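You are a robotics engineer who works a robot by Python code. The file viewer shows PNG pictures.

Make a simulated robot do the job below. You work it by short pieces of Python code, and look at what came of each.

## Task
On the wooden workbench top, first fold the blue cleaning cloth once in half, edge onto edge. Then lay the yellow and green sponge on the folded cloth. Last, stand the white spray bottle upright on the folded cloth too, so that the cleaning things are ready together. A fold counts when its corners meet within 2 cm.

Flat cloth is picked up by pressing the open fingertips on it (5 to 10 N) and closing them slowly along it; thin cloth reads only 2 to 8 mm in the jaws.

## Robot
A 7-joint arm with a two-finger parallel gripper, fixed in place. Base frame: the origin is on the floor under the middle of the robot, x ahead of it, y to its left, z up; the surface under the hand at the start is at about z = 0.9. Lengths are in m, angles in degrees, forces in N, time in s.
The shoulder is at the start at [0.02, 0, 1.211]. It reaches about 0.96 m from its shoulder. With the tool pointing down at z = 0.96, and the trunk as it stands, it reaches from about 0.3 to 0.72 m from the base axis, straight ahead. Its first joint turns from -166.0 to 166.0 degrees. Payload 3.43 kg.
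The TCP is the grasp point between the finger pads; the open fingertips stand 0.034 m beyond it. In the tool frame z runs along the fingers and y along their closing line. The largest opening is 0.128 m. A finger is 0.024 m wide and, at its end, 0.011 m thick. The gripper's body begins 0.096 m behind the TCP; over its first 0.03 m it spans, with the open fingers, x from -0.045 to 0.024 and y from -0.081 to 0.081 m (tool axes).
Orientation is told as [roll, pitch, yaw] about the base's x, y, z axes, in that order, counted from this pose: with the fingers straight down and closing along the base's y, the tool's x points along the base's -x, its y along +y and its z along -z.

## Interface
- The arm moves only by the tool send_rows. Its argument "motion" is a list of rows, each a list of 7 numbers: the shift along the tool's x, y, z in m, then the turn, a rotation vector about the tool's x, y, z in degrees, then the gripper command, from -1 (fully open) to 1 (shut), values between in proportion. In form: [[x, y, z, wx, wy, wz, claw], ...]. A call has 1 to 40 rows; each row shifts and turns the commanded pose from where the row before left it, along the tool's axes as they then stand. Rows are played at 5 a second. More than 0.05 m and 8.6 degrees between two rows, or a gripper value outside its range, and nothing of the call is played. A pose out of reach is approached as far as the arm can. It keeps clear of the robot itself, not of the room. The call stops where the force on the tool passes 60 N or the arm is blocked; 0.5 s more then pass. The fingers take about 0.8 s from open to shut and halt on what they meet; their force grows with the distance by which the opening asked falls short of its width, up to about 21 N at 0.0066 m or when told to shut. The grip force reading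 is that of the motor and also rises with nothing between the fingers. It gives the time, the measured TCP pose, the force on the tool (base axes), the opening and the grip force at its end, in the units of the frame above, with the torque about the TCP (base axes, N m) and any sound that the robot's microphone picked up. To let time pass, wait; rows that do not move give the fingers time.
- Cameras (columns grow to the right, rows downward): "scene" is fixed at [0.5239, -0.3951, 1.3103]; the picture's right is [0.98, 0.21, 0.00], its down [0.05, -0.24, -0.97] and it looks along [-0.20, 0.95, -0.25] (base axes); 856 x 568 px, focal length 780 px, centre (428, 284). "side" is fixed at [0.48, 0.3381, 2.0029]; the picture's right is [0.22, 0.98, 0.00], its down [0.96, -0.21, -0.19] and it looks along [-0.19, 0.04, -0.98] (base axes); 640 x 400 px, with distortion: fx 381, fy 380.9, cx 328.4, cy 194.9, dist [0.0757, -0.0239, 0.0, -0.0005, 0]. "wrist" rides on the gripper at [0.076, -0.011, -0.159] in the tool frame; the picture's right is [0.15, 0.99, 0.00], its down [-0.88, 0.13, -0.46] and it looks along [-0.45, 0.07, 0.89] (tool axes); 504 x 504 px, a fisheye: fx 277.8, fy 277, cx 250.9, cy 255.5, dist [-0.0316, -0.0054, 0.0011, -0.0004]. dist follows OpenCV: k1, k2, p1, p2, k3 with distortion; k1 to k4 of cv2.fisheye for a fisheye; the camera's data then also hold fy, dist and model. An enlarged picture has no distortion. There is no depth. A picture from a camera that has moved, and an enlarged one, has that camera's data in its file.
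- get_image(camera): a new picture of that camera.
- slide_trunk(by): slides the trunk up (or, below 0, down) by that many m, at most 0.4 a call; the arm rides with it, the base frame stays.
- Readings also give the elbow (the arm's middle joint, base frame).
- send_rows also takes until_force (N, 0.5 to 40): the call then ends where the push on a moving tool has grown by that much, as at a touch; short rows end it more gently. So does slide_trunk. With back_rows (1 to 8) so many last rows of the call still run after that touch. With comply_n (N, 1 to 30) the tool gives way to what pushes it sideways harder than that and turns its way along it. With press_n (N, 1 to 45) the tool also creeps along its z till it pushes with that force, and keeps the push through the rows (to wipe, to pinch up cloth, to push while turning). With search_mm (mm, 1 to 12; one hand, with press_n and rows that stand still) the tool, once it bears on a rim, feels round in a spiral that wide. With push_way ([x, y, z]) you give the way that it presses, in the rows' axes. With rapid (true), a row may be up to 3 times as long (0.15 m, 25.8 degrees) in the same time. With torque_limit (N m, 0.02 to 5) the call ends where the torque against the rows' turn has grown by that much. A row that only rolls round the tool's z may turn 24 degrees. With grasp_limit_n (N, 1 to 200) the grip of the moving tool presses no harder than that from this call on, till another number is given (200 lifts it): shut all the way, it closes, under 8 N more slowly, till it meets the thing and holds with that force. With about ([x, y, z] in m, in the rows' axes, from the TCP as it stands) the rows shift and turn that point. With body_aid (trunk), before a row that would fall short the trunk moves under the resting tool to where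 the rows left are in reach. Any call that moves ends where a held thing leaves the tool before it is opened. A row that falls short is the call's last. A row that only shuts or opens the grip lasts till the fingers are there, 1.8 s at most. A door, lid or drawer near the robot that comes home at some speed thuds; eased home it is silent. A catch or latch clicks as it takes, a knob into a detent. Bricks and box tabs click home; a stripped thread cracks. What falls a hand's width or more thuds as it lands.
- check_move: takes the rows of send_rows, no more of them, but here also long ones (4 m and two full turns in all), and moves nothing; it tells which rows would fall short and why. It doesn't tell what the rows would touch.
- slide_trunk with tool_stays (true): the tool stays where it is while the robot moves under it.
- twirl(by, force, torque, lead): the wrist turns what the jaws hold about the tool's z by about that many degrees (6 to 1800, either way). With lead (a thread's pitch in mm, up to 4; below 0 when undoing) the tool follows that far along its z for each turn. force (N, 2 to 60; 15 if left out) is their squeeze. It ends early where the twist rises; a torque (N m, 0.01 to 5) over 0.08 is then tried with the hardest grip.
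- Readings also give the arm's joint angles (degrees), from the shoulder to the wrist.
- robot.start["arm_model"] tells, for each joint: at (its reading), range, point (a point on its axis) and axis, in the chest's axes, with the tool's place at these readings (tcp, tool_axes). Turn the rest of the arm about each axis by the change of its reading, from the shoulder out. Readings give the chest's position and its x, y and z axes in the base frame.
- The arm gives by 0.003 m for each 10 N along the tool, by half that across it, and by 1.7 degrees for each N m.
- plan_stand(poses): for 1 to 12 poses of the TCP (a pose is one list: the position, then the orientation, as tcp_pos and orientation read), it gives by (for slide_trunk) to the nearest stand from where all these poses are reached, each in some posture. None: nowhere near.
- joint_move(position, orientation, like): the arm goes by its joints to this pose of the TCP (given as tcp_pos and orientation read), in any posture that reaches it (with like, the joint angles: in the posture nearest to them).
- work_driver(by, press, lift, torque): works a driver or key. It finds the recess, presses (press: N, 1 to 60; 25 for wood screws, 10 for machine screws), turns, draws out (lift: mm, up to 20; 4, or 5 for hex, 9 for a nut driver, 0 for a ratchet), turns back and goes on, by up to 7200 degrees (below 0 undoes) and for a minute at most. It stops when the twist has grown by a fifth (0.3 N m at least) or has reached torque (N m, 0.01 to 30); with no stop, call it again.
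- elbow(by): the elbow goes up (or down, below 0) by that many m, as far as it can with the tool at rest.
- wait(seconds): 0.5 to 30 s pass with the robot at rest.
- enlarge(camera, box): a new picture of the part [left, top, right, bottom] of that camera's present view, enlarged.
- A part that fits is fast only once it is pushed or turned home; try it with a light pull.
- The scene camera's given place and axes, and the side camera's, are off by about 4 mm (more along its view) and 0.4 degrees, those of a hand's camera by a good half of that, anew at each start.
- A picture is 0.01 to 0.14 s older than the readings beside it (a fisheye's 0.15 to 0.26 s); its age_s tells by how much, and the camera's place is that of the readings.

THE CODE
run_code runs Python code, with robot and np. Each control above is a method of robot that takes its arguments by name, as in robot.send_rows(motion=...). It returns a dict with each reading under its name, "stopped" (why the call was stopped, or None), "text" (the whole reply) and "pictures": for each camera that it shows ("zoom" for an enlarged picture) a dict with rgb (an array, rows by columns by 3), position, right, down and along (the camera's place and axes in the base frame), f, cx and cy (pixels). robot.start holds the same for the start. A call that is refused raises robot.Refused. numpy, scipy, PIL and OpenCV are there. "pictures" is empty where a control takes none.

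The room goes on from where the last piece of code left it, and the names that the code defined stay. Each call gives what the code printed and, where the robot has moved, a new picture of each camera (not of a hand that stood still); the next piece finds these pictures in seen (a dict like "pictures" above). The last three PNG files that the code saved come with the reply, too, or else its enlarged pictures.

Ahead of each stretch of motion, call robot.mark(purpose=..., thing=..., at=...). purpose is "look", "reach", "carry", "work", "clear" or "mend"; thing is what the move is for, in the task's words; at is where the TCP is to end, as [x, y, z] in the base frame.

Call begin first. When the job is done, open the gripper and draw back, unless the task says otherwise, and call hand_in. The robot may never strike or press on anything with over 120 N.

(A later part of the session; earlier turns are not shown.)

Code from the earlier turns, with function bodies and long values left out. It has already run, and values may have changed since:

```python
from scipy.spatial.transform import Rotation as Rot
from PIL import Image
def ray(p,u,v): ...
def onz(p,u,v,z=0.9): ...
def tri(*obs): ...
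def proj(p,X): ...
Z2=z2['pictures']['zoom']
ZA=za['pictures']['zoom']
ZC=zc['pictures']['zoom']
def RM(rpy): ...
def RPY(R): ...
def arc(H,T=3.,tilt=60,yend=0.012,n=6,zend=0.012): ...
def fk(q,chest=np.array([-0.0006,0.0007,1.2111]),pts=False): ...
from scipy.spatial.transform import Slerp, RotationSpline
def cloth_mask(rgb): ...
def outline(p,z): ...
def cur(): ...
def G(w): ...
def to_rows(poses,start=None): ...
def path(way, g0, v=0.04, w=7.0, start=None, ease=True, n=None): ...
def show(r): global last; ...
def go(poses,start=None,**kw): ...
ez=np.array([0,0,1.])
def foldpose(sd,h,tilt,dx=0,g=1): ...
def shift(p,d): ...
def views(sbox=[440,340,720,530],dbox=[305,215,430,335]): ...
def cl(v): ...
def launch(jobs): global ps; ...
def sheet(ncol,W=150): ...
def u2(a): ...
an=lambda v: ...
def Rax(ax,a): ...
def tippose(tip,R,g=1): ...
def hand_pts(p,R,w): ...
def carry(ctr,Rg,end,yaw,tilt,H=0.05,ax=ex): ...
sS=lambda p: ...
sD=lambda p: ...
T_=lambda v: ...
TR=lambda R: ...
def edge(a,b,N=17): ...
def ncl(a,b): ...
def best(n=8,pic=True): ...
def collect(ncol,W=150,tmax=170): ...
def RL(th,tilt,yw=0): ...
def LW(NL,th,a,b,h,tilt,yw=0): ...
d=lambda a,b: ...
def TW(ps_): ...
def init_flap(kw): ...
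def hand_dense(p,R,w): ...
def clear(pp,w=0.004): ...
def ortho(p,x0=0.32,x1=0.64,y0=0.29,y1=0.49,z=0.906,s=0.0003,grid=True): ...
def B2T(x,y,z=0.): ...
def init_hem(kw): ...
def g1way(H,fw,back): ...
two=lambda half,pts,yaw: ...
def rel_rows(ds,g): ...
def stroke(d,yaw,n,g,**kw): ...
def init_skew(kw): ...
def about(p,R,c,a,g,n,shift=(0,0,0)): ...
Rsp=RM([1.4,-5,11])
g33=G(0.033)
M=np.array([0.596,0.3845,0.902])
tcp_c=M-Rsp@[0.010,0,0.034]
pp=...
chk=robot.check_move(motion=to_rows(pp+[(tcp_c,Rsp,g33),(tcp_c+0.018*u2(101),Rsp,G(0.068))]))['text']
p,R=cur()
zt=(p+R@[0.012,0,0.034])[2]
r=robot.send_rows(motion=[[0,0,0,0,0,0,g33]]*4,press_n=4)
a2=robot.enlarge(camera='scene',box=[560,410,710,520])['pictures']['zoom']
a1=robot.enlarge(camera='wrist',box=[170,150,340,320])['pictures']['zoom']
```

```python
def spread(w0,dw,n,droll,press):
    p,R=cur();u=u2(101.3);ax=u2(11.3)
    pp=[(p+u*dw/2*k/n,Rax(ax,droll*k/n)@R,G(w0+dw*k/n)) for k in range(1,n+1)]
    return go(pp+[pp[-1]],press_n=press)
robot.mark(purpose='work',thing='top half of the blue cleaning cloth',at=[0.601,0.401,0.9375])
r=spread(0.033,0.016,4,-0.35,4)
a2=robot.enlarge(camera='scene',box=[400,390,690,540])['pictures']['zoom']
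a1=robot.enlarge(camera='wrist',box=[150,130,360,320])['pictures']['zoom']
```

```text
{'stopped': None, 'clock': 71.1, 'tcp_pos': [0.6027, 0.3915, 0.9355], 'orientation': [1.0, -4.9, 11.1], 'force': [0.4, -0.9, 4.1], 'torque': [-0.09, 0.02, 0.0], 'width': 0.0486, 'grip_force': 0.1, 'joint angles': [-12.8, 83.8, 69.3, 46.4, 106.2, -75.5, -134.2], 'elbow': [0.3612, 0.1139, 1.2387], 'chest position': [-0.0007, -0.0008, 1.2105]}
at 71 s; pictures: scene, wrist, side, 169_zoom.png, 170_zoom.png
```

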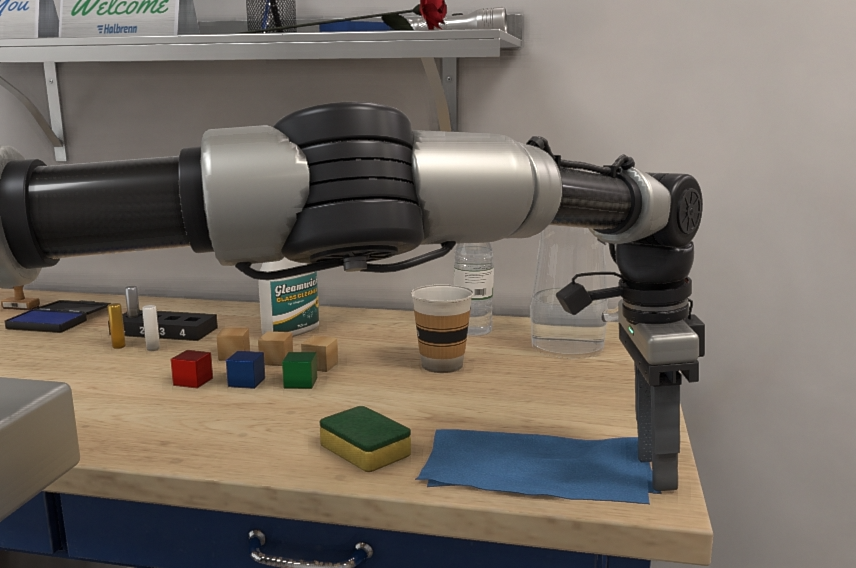

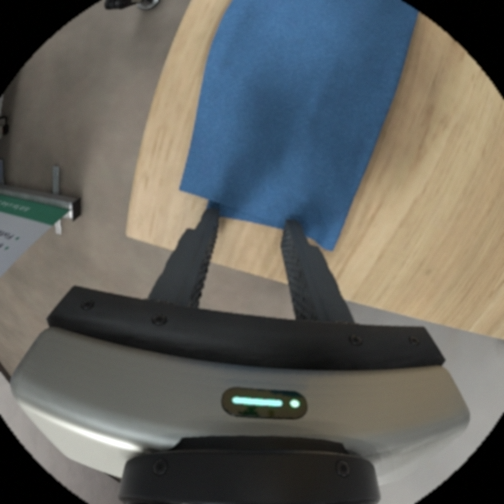

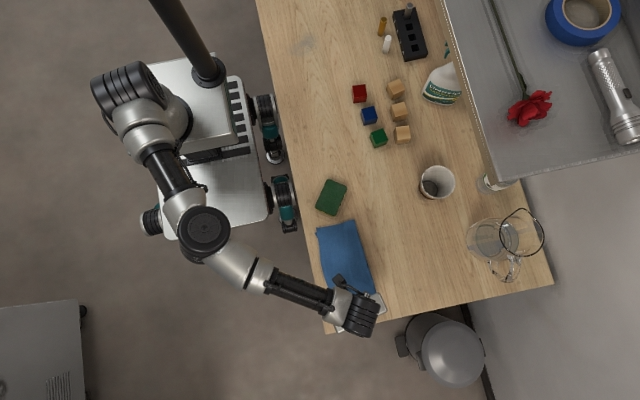

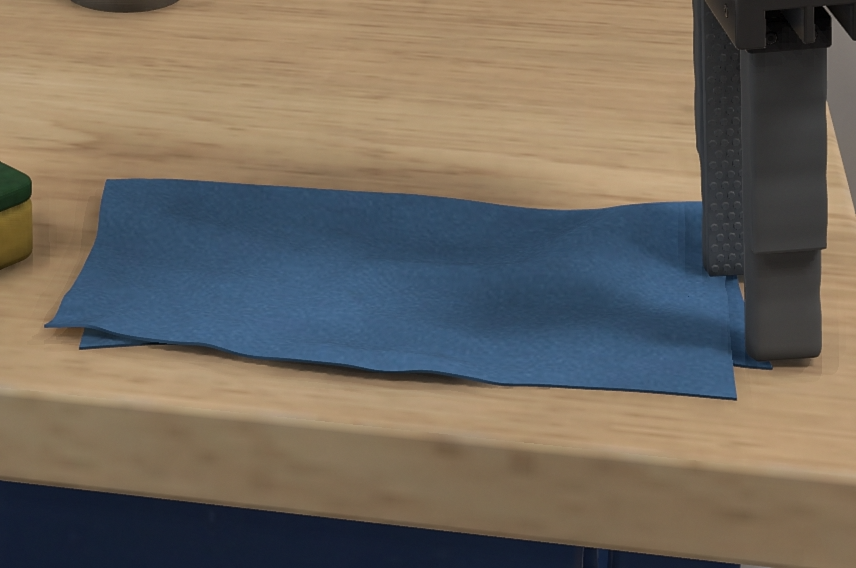

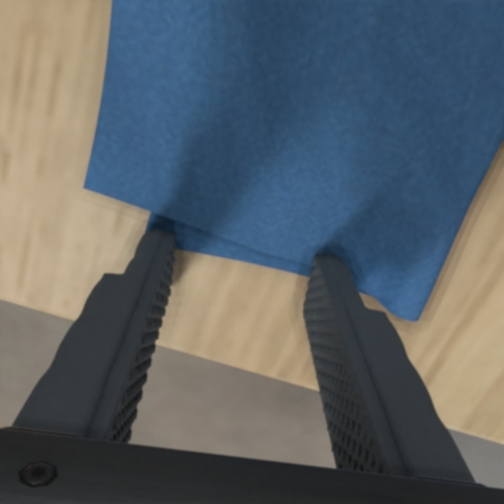

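```python
a3=robot.enlarge(camera='side',box=[300,205,410,325])['pictures']['zoom']
for n,uv,z in [('L',(45,326),.902),('NL',(80,348),.9012),('R',(736,398),.9012),('NR',(772,367),.9012)]:print(n,onz(sS(a2),*uv,z))
print('wrist R',onz(a1,85,188,.9012),'cross',onz(a1,150,212,.902),'AR',onz(a1,416,321,.91))
Image.fromarray(ortho(sD(a3),y0=0.28,y1=0.49,z=0.903)).save('top.png')
```

```text
L [0.3575 0.3308 0.902 ]
NL [0.3727 0.3194 0.9012]
R [0.5957 0.3319 0.9012]
NR [0.6092 0.3558 0.9012]
wrist R [0.593  0.3323 0.9012] cross [0.5936 0.3547 0.902 ] AR [0.5982 0.4564 0.91  ]
at 71 s; pictures: top.png
```

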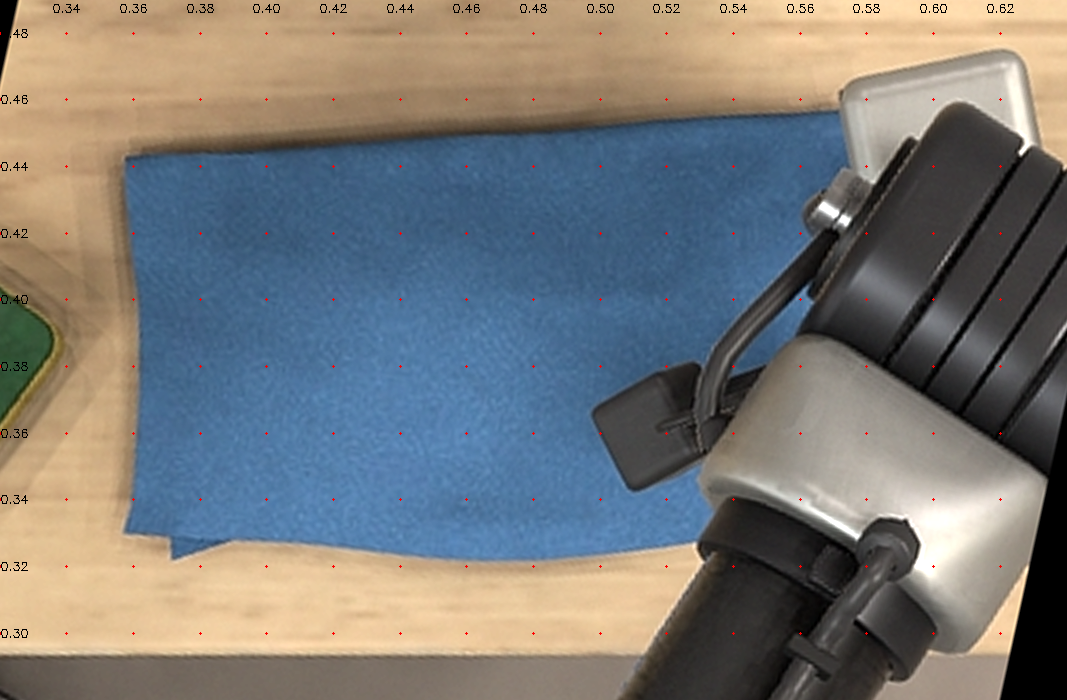

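```python
robot.mark(purpose='work',thing='top half of the blue cleaning cloth',at=[0.6005,0.402,0.9355])
r=spread(0.049,0.022,6,-0.3,4)
a2=robot.enlarge(camera='scene',box=[400,390,690,540])['pictures']['zoom']
a1=robot.enlarge(camera='wrist',box=[150,130,360,320])['pictures']['zoom']
a3=robot.enlarge(camera='side',box=[300,205,410,325])['pictures']['zoom']
```

```text
{'stopped': None, 'clock': 72.7, 'tcp_pos': [0.6009, 0.4022, 0.9371], 'orientation': [0.6, -4.8, 11.0], 'force': [0.7, -0.3, 4.4], 'torque': [-0.04, 0.03, 0.01], 'width': 0.0707, 'grip_force': 0.1, 'joint angles': [-15.3, 84.3, 69.1, 43.1, 106.3, -76.4, -134.7], 'elbow': [0.3592, 0.1294, 1.2335], 'chest position': [-0.0008, -0.0008, 1.2105]}
at 73 s; pictures: scene, wrist, side, 174_zoom.png, 175_zoom.png, 176_zoom.png
```

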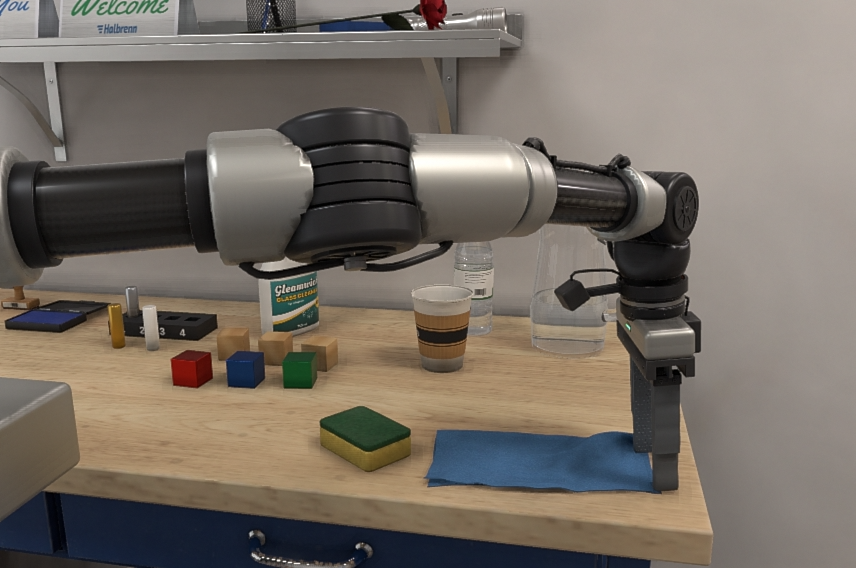

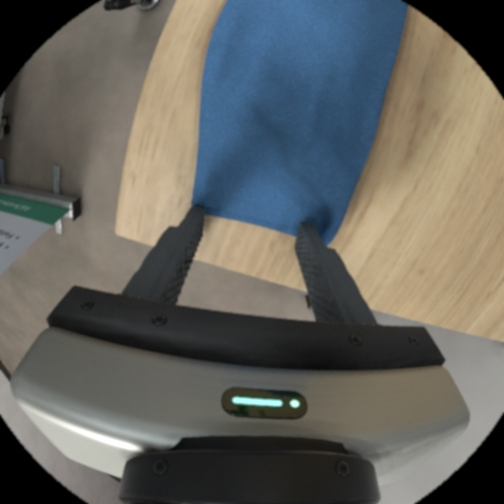

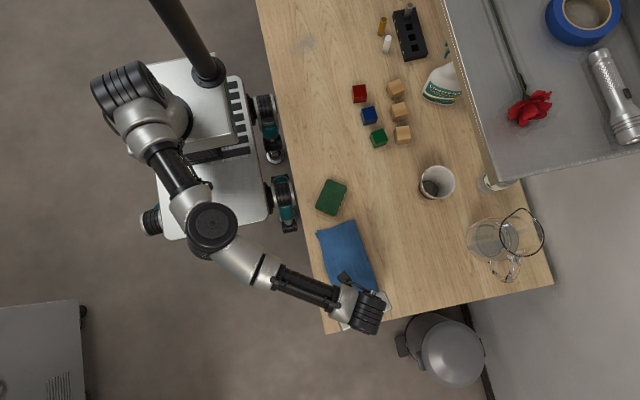

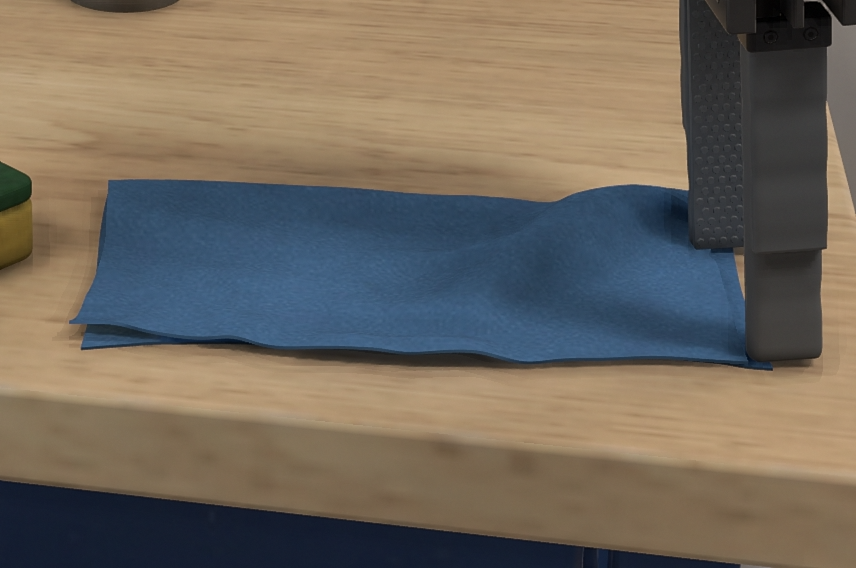

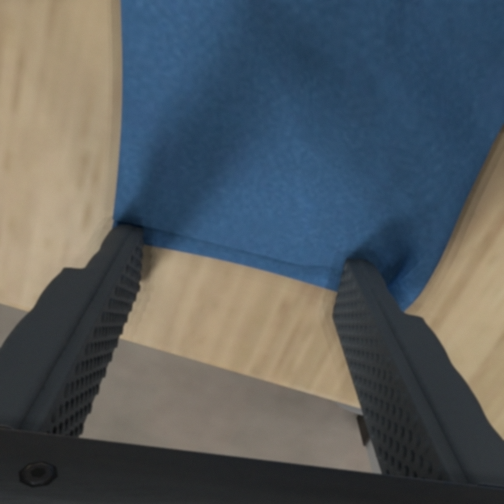

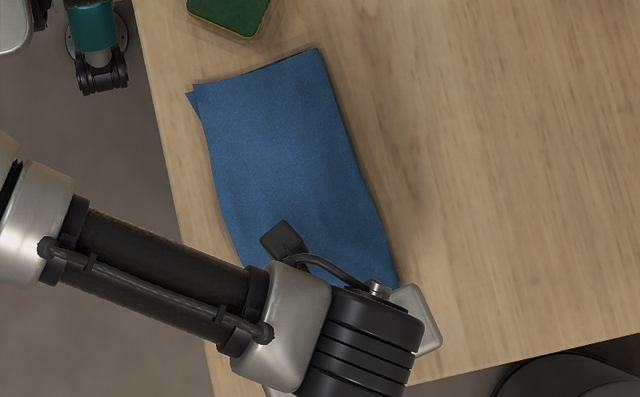

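```python
p,R=cur();g71=G(0.071)
robot.mark(purpose='clear',thing='blue cleaning cloth',at=[0.59,0.40,0.985])
r=go([(p+[0,0,0.005],R,g71),(p+[0,0,0.015],R,g71),(p+[-0.002,0,0.03],R,g71),(p+[-0.008,0,0.043],R,g71),(p+[-0.014,0,0.05],R,g71)])
a2=robot.enlarge(camera='scene',box=[400,390,690,540])['pictures']['zoom']
a1=robot.enlarge(camera='wrist',box=[150,110,360,300])['pictures']['zoom']
a3=robot.enlarge(camera='side',box=[300,205,410,325])['pictures']['zoom']
```

```text
{'stopped': None, 'clock': 74.2, 'tcp_pos': [0.5869, 0.4022, 0.9865], 'orientation': [0.7, -4.9, 11.1], 'force': [-1.3, 0.9, -0.7], 'torque': [0.0, -0.02, 0.0], 'width': 0.0708, 'grip_force': 0.0, 'joint angles': [-12.9, 79.2, 70.6, 49.6, 107.7, -78.9, -131.3], 'elbow': [0.3602, 0.1121, 1.2653], 'chest position': [-0.0005, -0.0006, 1.2104]}
at 74 s; pictures: scene, wrist, side, 179_zoom.png, 180_zoom.png, 181_zoom.png
```

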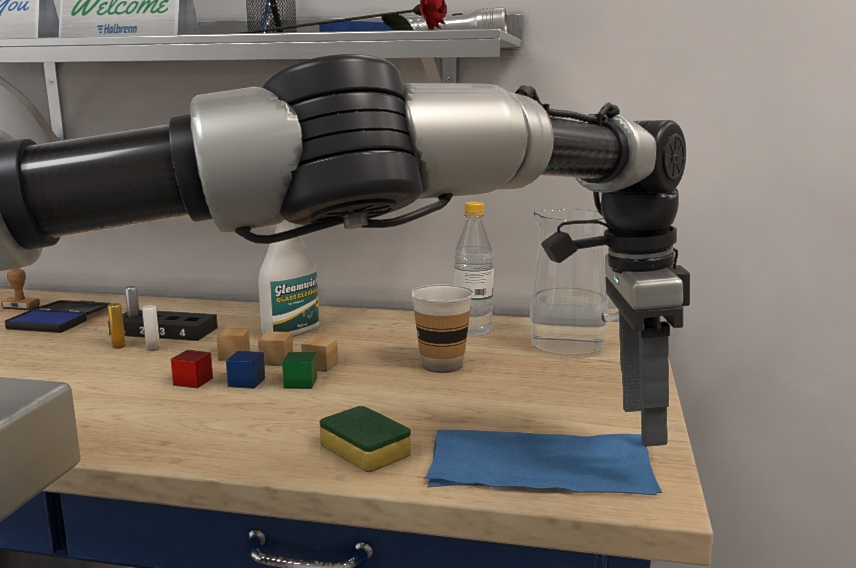

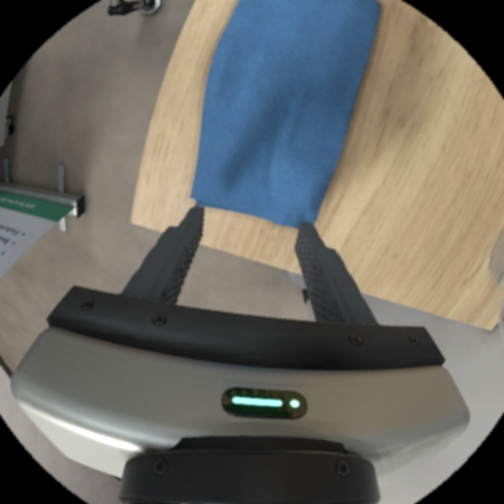

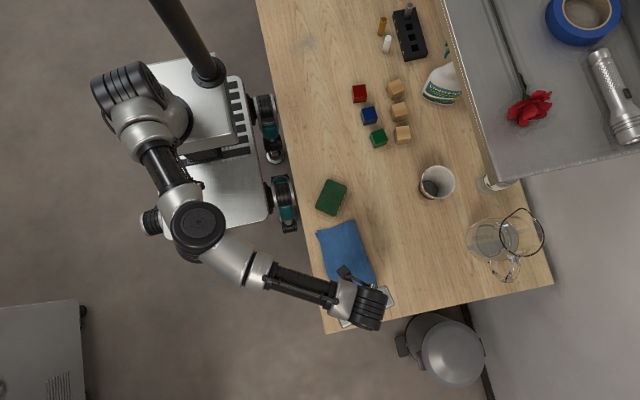

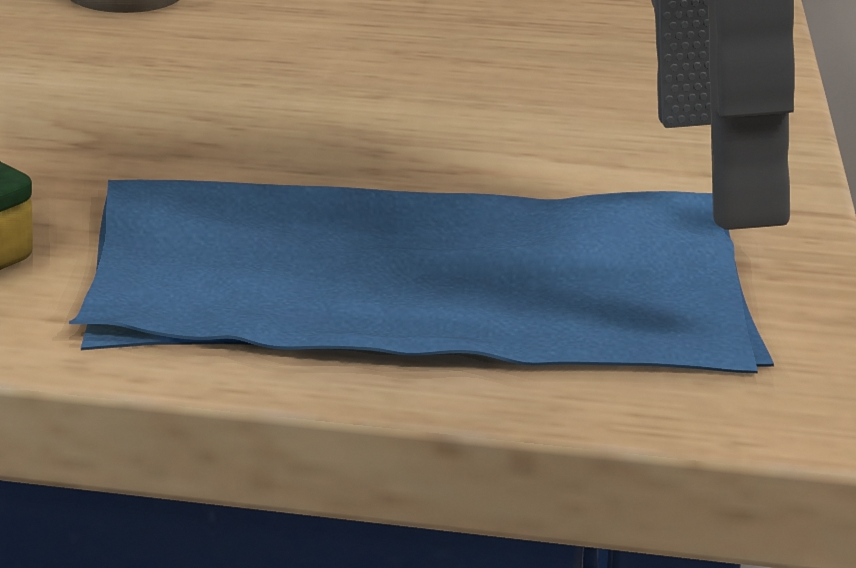

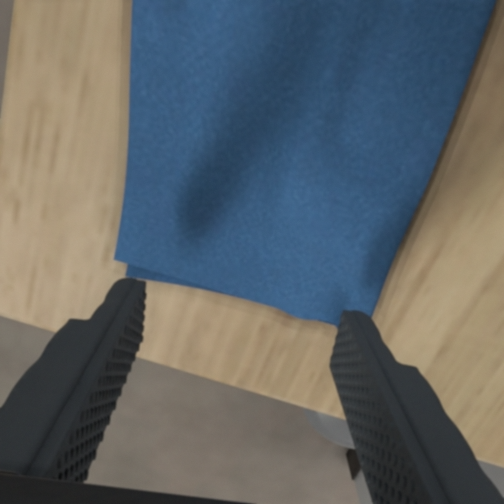

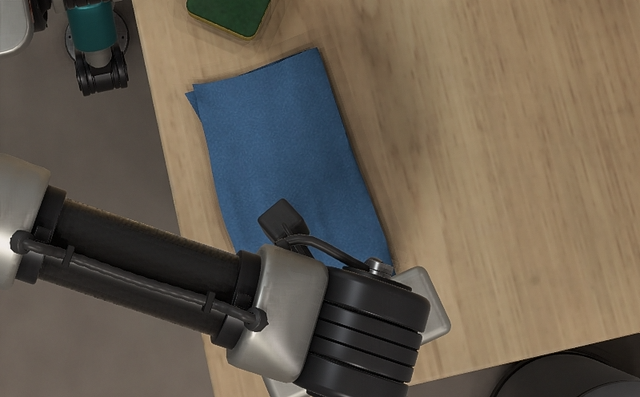

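```python
L_=tri((sS(a2),69,322),(sD(a3),193,84))[0];NL_=tri((sS(a2),81,348),(sD(a3),185,93))[0];R_=tri((sS(a2),757,371),(a1,115,259))[0];NR_=tri((sS(a2),774,364),(a1,126,276))[0]
print(L_,NL_,np.linalg.norm(L_-NL_),R_,NR_,np.linalg.norm(R_-NR_))
p,R=cur();Rsg=RM([0,0,-35.8]);g95=G(0.095);SP=np.array([0.286,0.389,0])
pp=path([([0.45,0.398,1.012],RM([0.3,-2,-12]),G(0.085)),(SP+[0.002,0,0.992],Rsg,g95)],g71,v=0.035)
chk=robot.check_move(motion=to_rows(pp+[(SP+[0,0,0.945],Rsg,g95)]))['text'];print(len(pp),chk)
if 'every row' in chk and max(np.linalg.norm(L_-NL_),np.linalg.norm(R_-NR_))<0.016:
    robot.mark(purpose='reach',thing='yellow and green sponge',at=[0.286,0.389,0.945])
    r=go(pp)
    a2=robot.enlarge(camera='scene',box=[400,390,690,540])['pictures']['zoom']
    a3=robot.enlarge(camera='side',box=[300,205,410,325])['pictures']['zoom']
    a1=robot.enlarge(camera='wrist',box=[150,120,360,330])['pictures']['zoom']
```

```text
[0.3663 0.3309 0.9045] [0.3722 0.3225 0.8995] 0.011408838771622631 [0.6018 0.349  0.9019] [0.608  0.3553 0.9018] 0.008840236563928735
11 every row is in reach
{'stopped': None, 'clock': 76.8, 'tcp_pos': [0.2888, 0.3885, 0.9896], 'orientation': [0.0, -0.1, -35.6], 'force': [0.2, 0.1, 0.1], 'torque': [-0.02, 0.01, 0.01], 'width': 0.0941, 'grip_force': 0.0, 'joint angles': [-6.0, 60.9, 70.8, 108.5, 114.0, -64.9, -40.3], 'elbow': [0.3328, 0.0683, 1.3782], 'chest position': [-0.0005, -0.0006, 1.2109]}
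at 77 s; pictures: scene, wrist, side, 185_zoom.png, 186_zoom.png, 187_zoom.png
```

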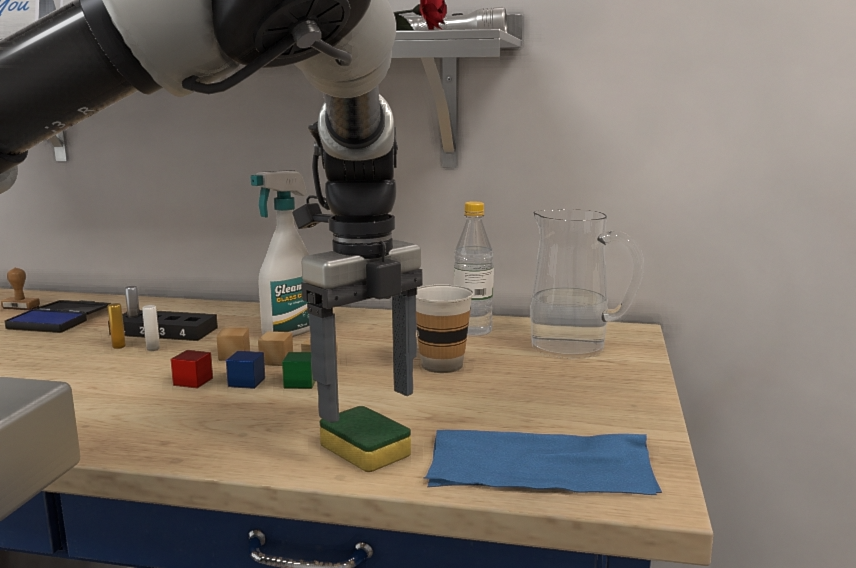

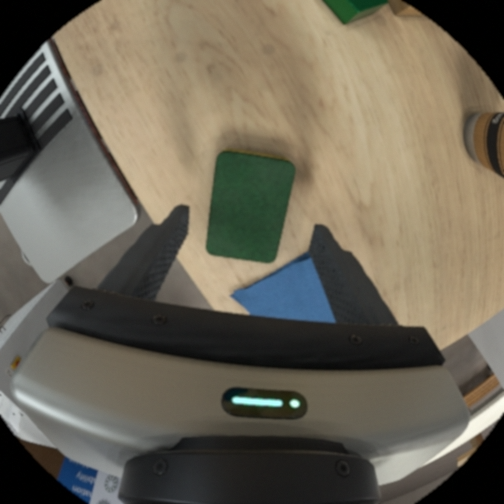

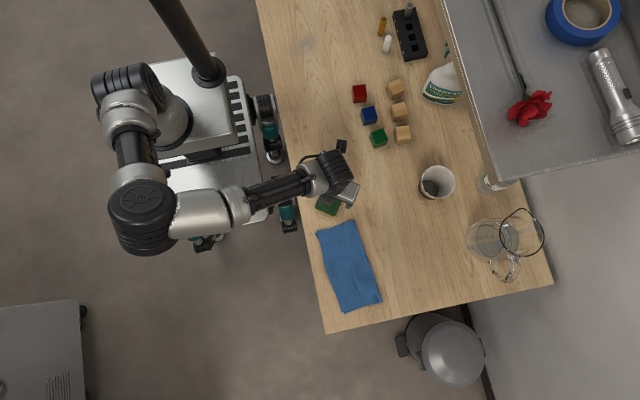

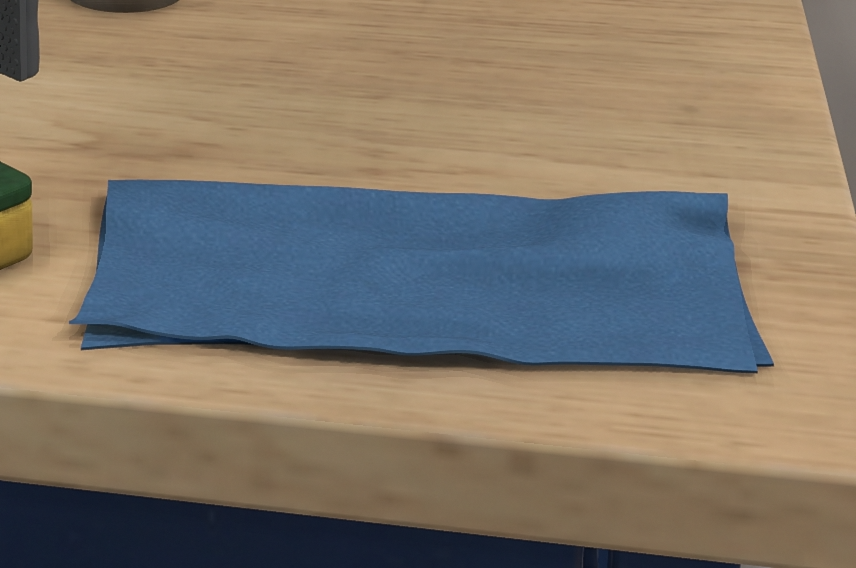

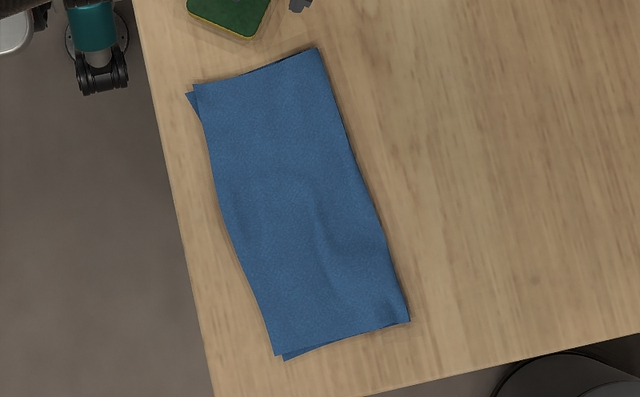

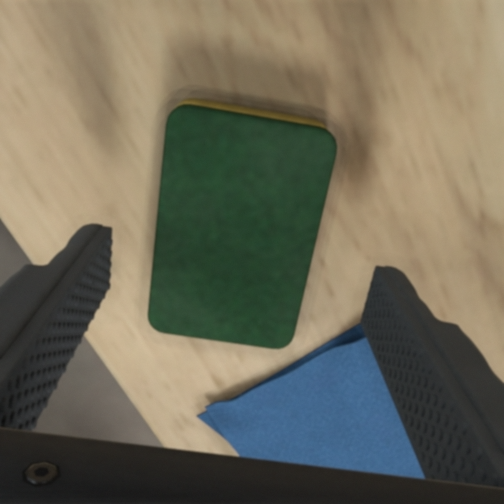

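```python
cs_=np.array([onz(a1,u,v,0.932) for u,v in[(168,102),(340,128),(290,351),(147,331)]]);sc=cs_.mean(0);print(sc,an(cs_[3]-cs_[0]),an(cs_[2]-cs_[1]),np.linalg.norm(cs_[1]-cs_[0]))
Image.fromarray(ortho(sD(a3),y0=0.28,y1=0.49,z=0.904)).save('top.png')
if np.linalg.norm(sc[:2]-SP[:2])<0.006:
    c_=np.r_[(sc[:2]+SP[:2])/2,0];p,R=cur()
    r=go(path([(c_+[0,0,0.9435],Rsg,G(0.088))],g95,v=0.015))
    r=robot.send_rows(motion=[[0,0,0,0,0,0,1]],grasp_limit_n=7);show(r)
```

```text
[0.2808 0.3899 0.932 ] -36.14194852116548 -36.07011256680692 0.0627774083238632
{'stopped': None, 'clock': 78.3, 'tcp_pos': [0.2821, 0.3896, 0.9444], 'orientation': [0.2, 0.2, -35.6], 'force': [-0.1, 0.0, -0.8], 'torque': [0.01, 0.03, -0.02], 'width': 0.0879, 'grip_force': 0.1, 'joint angles': [-8.3, 64.1, 66.2, 109.6, 109.3, -60.5, -37.1], 'elbow': [0.3425, 0.0811, 1.3539], 'chest position': [-0.0005, -0.0006, 1.2109]}
{'stopped': None, 'clock': 81.6, 'tcp_pos': [0.282, 0.39, 0.9447], 'orientation': [0.0, 0.1, -35.5], 'force': [0.2, 0.4, 0.3], 'torque': [0.01, -0.02, 0.01], 'width': 0.0543, 'grip_force': 5.2, 'joint angles': [-8.6, 64.1, 66.2, 109.3, 109.5, -60.9, -37.1], 'elbow': [0.3403, 0.0831, 1.3567], 'chest position': [-0.0005, -0.0005, 1.2109]}
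at 82 s; pictures: scene, wrist, side, top.png
```

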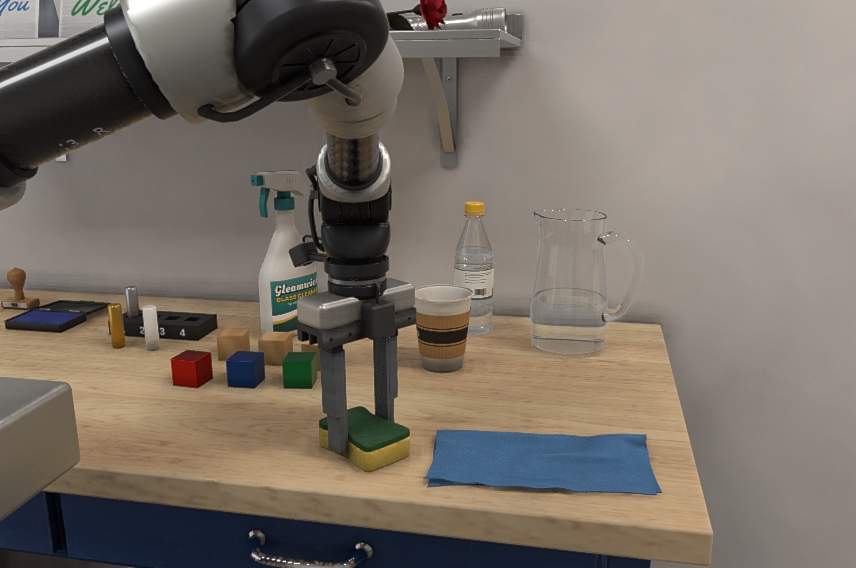

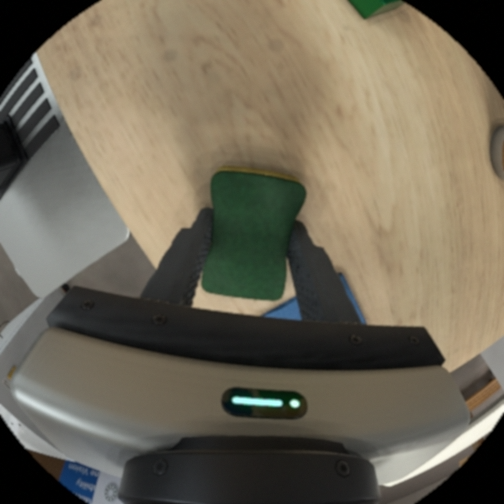

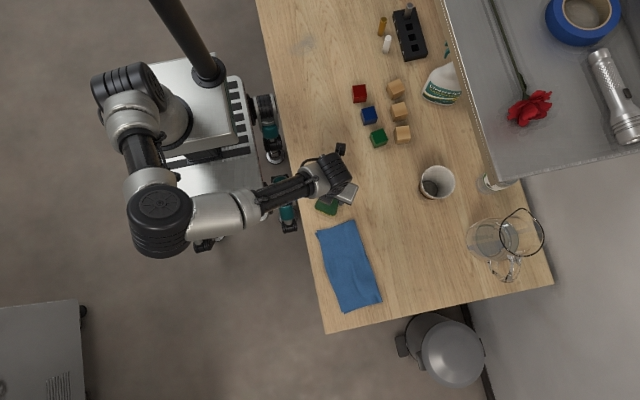

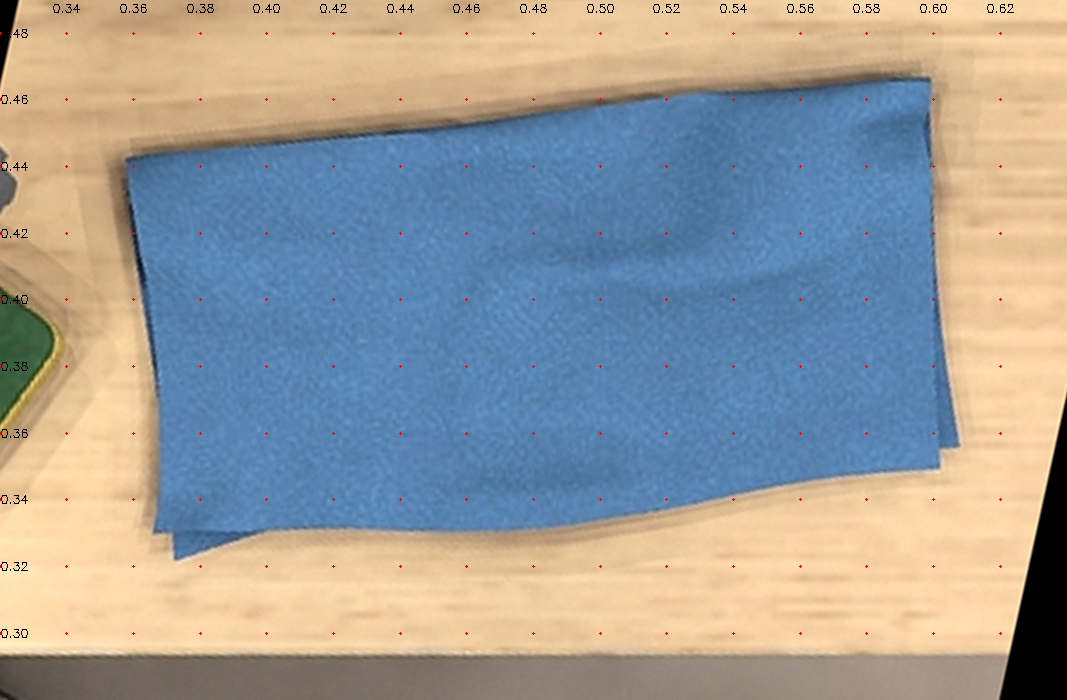

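```python
p,R=cur();Rpl=RM([0,0,6.5]);D=np.array([0.424,0.386,0])
robot.mark(purpose='carry',thing='yellow and green sponge',at=[0.424,0.386,0.948])
pp=path([(p+[0.003,0,0.025],R,1),([0.35,0.388,0.995],RM([0,0,-14]),1),(D+[-0.003,0,0.978],Rpl,1),(D+[0,0,0.958],Rpl,1)],1,v=0.024)
r=go(pp)
if not r['stopped'] and r['width']>0.045:
    p,R=cur();dz=(0.9475-p[2])
    r=robot.send_rows(motion=rel_rows([[0,0,dz/3]]*3,1),until_force=2);show(r)
a2=robot.enlarge(camera='scene',box=[400,380,690,530])['pictures']['zoom']
```

```text
{'stopped': None, 'clock': 84.4, 'tcp_pos': [0.4233, 0.3841, 0.9573], 'orientation': [0.0, -0.2, 6.0], 'force': [-0.1, -0.5, -0.1], 'torque': [0.0, 0.0, -0.01], 'width': 0.0497, 'grip_force': 5.9, 'joint angles': [-3.0, 72.4, 70.4, 89.2, 108.6, -71.6, -99.9], 'elbow': [0.3645, 0.0494, 1.3092], 'chest position': [-0.0001, 0.0001, 1.2097]}
{'stopped': None, 'clock': 85.4, 'tcp_pos': [0.4252, 0.3857, 0.9478], 'orientation': [0.0, -0.3, 6.0], 'force': [0.2, 0.0, 0.6], 'torque': [0.03, 0.01, -0.01], 'width': 0.0499, 'grip_force': 5.6, 'joint angles': [-3.3, 73.2, 69.6, 88.7, 108.0, -70.9, -99.9], 'elbow': [0.3663, 0.0535, 1.3025], 'chest position': [-0.0001, 0.0001, 1.2097]}
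at 86 s; pictures: scene, wrist, side, 194_zoom.png
```

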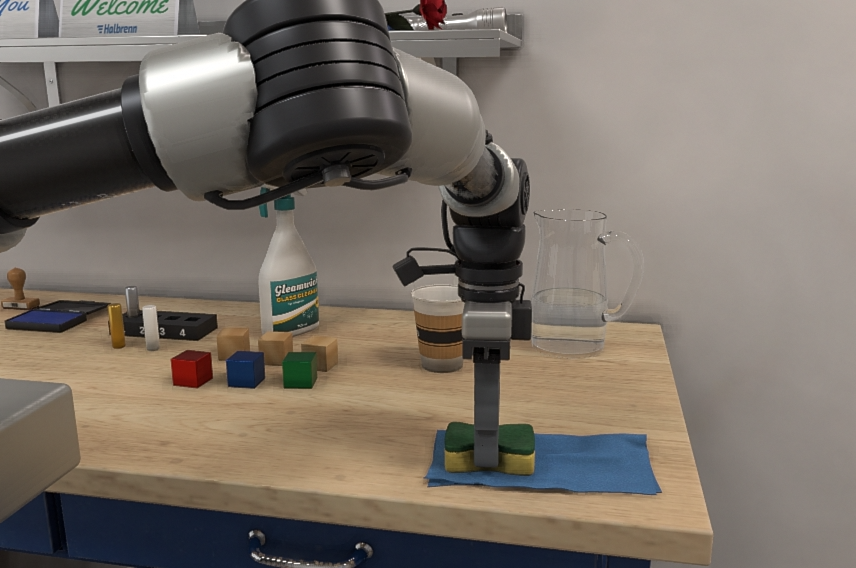

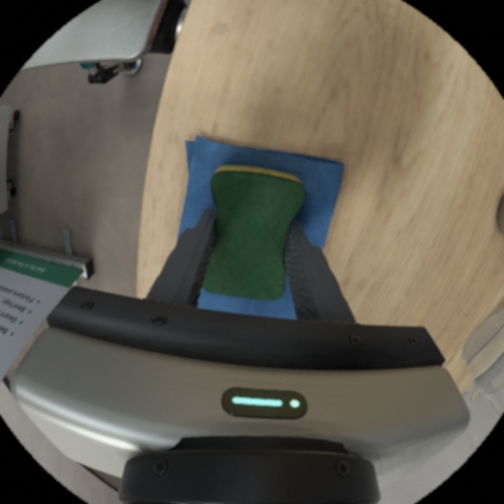

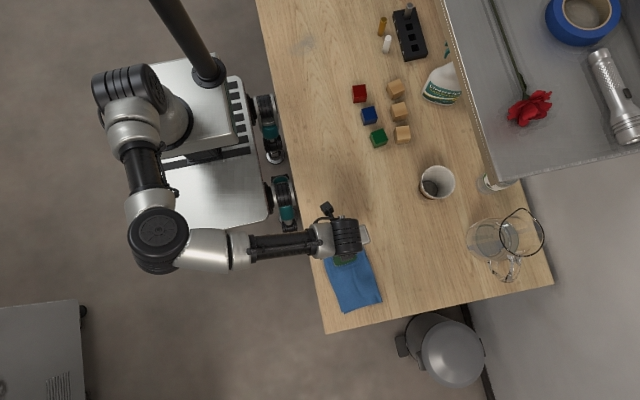

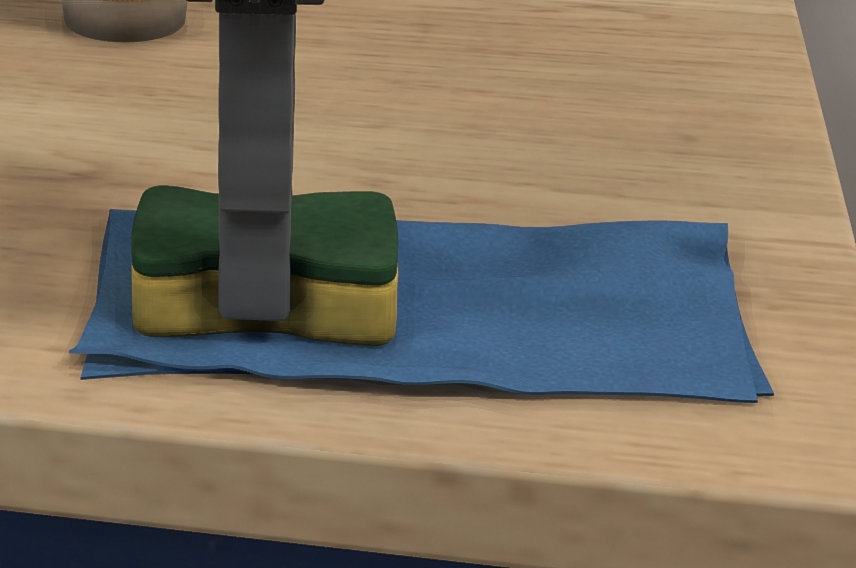

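```python
print('collar',tri((sS(Z2),412,152),(ZA,436,358)))
print('trigger tip',tri((sS(Z2),355,190),(sD(ZC),318,92),(ZA,365,313)))
base=[onz(sD(ZC),u,v,0.906) for u,v in[(207,270),(213,283),(232,296),(260,308),(295,318),(330,323),(355,318),(372,305)]]
print('base arc side',np.round(base,4)[:,:2].tolist())
print('base arc wrist',np.round([onz(ZA,u,v,0.906) for u,v in[(135,245),(110,254),(95,272),(94,292),(103,315),(125,338)]],4)[:,:2].tolist())
o_,d_=ray(sS(Z2),413,190);print('neck ray',[(o_+d_*(y-o_[1])/d_[1]).round(4).tolist() for y in(.76,.77,.78)])
for nm,u,v in[('L',342,420),('R',510,420),('shoulder L',339,360),('neck L',389,195),('neck R',438,195),('top',420,58),('cone',385,240)]:
    o_,d_=ray(sS(Z2),u,v);print(nm,(o_+d_*(0.772-o_[1])/d_[1]).round(4))
zb=robot.enlarge(camera='scene',box=[235,215,345,345])['pictures']['zoom']
Image.fromarray(ortho(sD(ZC),x0=-0.06,x1=0.16,y0=0.68,y1=0.85,z=0.906,s=0.00025)).save('top.png');Image.fromarray(ortho(ZA,x0=-0.06,x1=0.16,y0=0.68,y1=0.85,z=0.906,s=0.00025)).save('w.png');Image.fromarray(zb['rgb']).save('s.png')
```

```text
collar (array([0.0428, 0.7701, 1.1187]), [0.0019467103413382512, 0.0019467103413381636])
trigger tip (array([0.0254, 0.7416, 1.1014]), [0.0037858809887602028, 0.00287253246986211, 0.0019863911755818755])
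base arc side [[0.0297, 0.7324], [0.0388, 0.7338], [0.0495, 0.7429], [0.0607, 0.7575], [0.0716, 0.7767], [0.0794, 0.7966], [0.0795, 0.8124], [0.0736, 0.8249]]
base arc wrist [[0.0029, 0.7546], [0.0129, 0.7365], [0.0289, 0.7305], [0.0452, 0.7378], [0.0634, 0.7559], [0.0806, 0.7873]]
neck ray [[0.0481, 0.76, 1.1002], [0.044, 0.77, 1.0985], [0.0399, 0.78, 1.0967]]
L [-0.0077  0.772   0.9603]
R [0.0961 0.772  0.9662]
shoulder L [-0.0074  0.772   0.9965]
neck L [0.0286 0.772  1.0947]
neck R [0.058  0.772  1.0958]
top [0.0509 0.772  1.1726]
cone [0.0248 0.772  1.0686]
at 86 s; pictures: top.png, w.png, s.png
```

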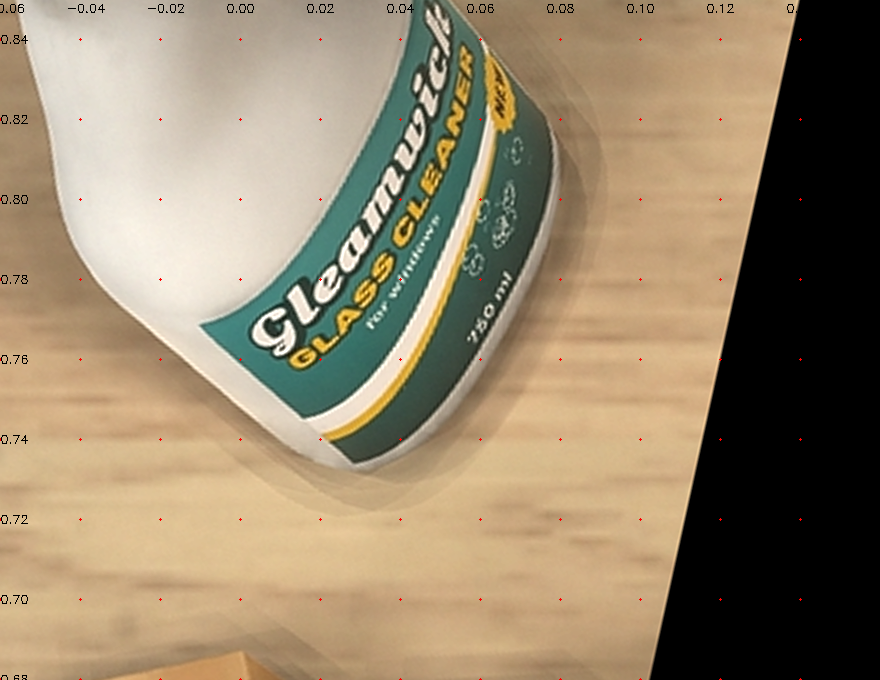

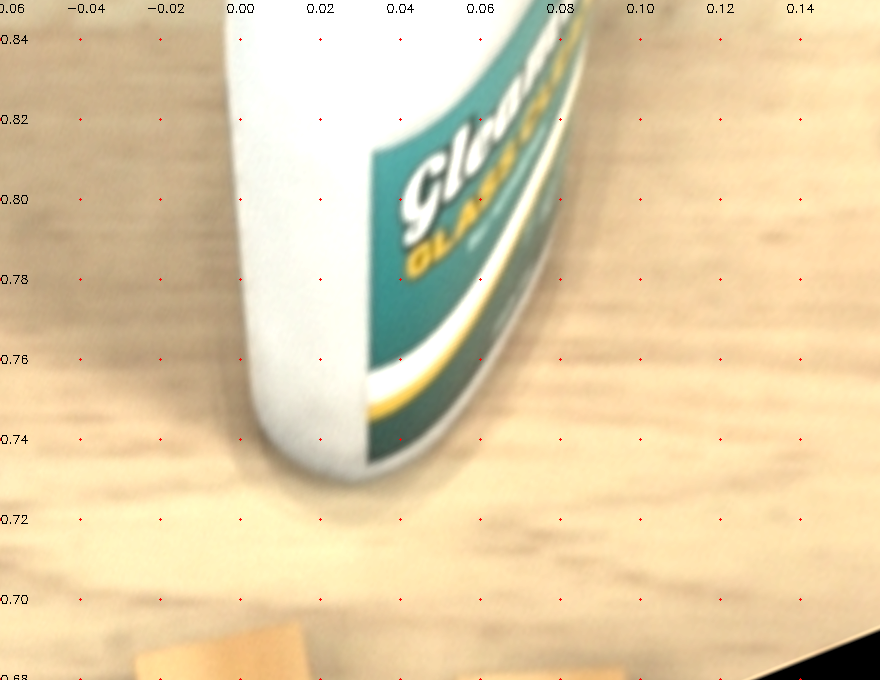

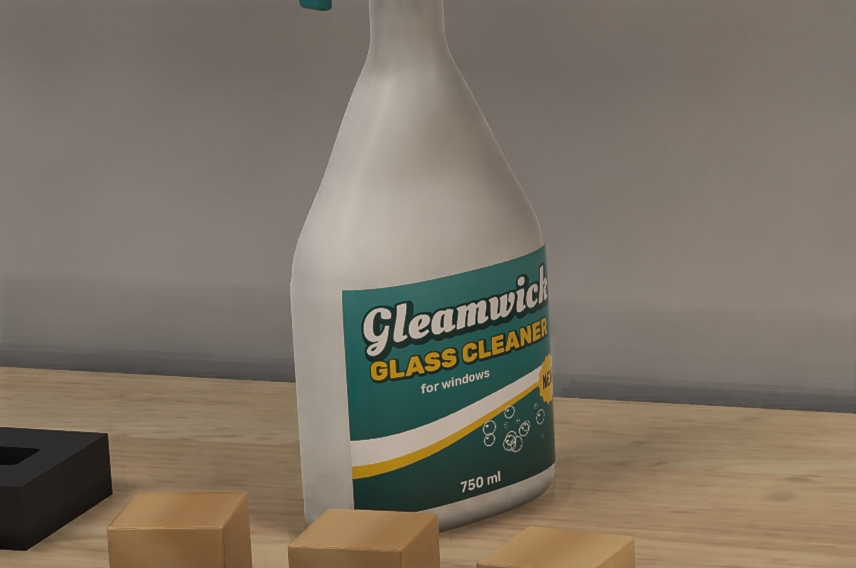

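```python
from scipy.optimize import least_squares
pts=np.array([[0.0388,0.7338],[0.0495,0.7429],[0.0607,0.7575],[0.0716,0.7767],[0.0794,0.7966],[0.0795,0.8124],[0.0029,0.7546],[0.0129,0.7365],[0.0289,0.7305],[0.0452,0.7378],[0.0634,0.7559]])
oS,dn=ray(sS(Z2),413,190);sil=[ray(sS(Z2),342,420),ray(sS(Z2),510,420)]
def f(x):
    c=x[:2];A=Rax(ez,x[2])[:2,:2];q=(pts-c)@A;n=x[5];rr=((abs(q[:,0])/x[3])**n+(abs(q[:,1])/x[4])**n)**(1/n)
    res=list((rr-1)*np.linalg.norm(q,axis=1)/rr);nn=np.array([dn[1],-dn[0]]);nn/=np.linalg.norm(nn);res.append(2*(c-oS[:2])@nn)
    for o_,d_ in sil:
        nn=np.array([d_[1],-d_[0]]);nn/=np.linalg.norm(nn);m=n/(n-1);k=nn@A;res.append(abs((c-o_[:2])@nn)-((abs(k[0])*x[3])**m+(abs(k[1])*x[4])**m)**(1/m))
    return np.r_[res,(n-2.5)*0.001]
fit=least_squares(f,[0.041,0.778,61,0.052,0.028,2.5],x_scale=[.01,.01,10,.01,.01,1]);print(fit.x,abs(fit.fun).max())
BC=np.r_[fit.x[:2],0];phi=fit.x[2]
def RB(phi,tilt=69): return Rax(u2(phi+90),-tilt)@RM([0,0,phi-180])
Rb=RB(phi);print(Rb[:,2],Rb[:,0])
GP=BC+[0,0,0.986];g100=G(0.10);p,R=cur();sl=Slerp([0,1],Rot.from_matrix([R,Rb]));g80=G(0.08)
leave=[(p,R,G(0.065)),(p,R,g80),(p+[0,0,0.004],R,g80)]
wy=[(p+[-0.003,0,0.045],R,g80),([0.33,0.43,1.045],sl(0.3).as_matrix(),g100),([0.13,0.53,1.07],sl(0.8).as_matrix(),g100),(GP-0.17*Rb[:,2]+0.03*u2(phi-90),Rb,g100),(GP-0.125*Rb[:,2],Rb,g100)]
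ap=path(wy,g80,v=0.04,w=7.5,start=leave[-1][:2]);print(len(ap))
PL=np.array([0.539,0.401,0.9885]);Rpb=RB(8)
later=[(GP,Rb,g100),(GP+[0,0,0.06],Rb,1),([0.11,0.66,1.06],RB(60),1),([0.25,0.53,1.06],RB(48),1),([0.42,0.44,1.055],RB(22),1),(PL+[0,0,0.05],Rpb,1),(PL,Rpb,1),(PL-0.13*Rpb[:,2],Rpb,-1)]
print(robot.check_move(motion=to_rows(leave+ap+later))['text'])
```

```text
[ 0.0411  0.78   59.768   0.0526  0.0291  2.5   ] 0.0024832087319967386
[ 0.4701  0.8066 -0.3584] [0.1804 0.3096 0.9336]
24
every row is in reach
at 86 s; pictures: scene, wrist, side
```

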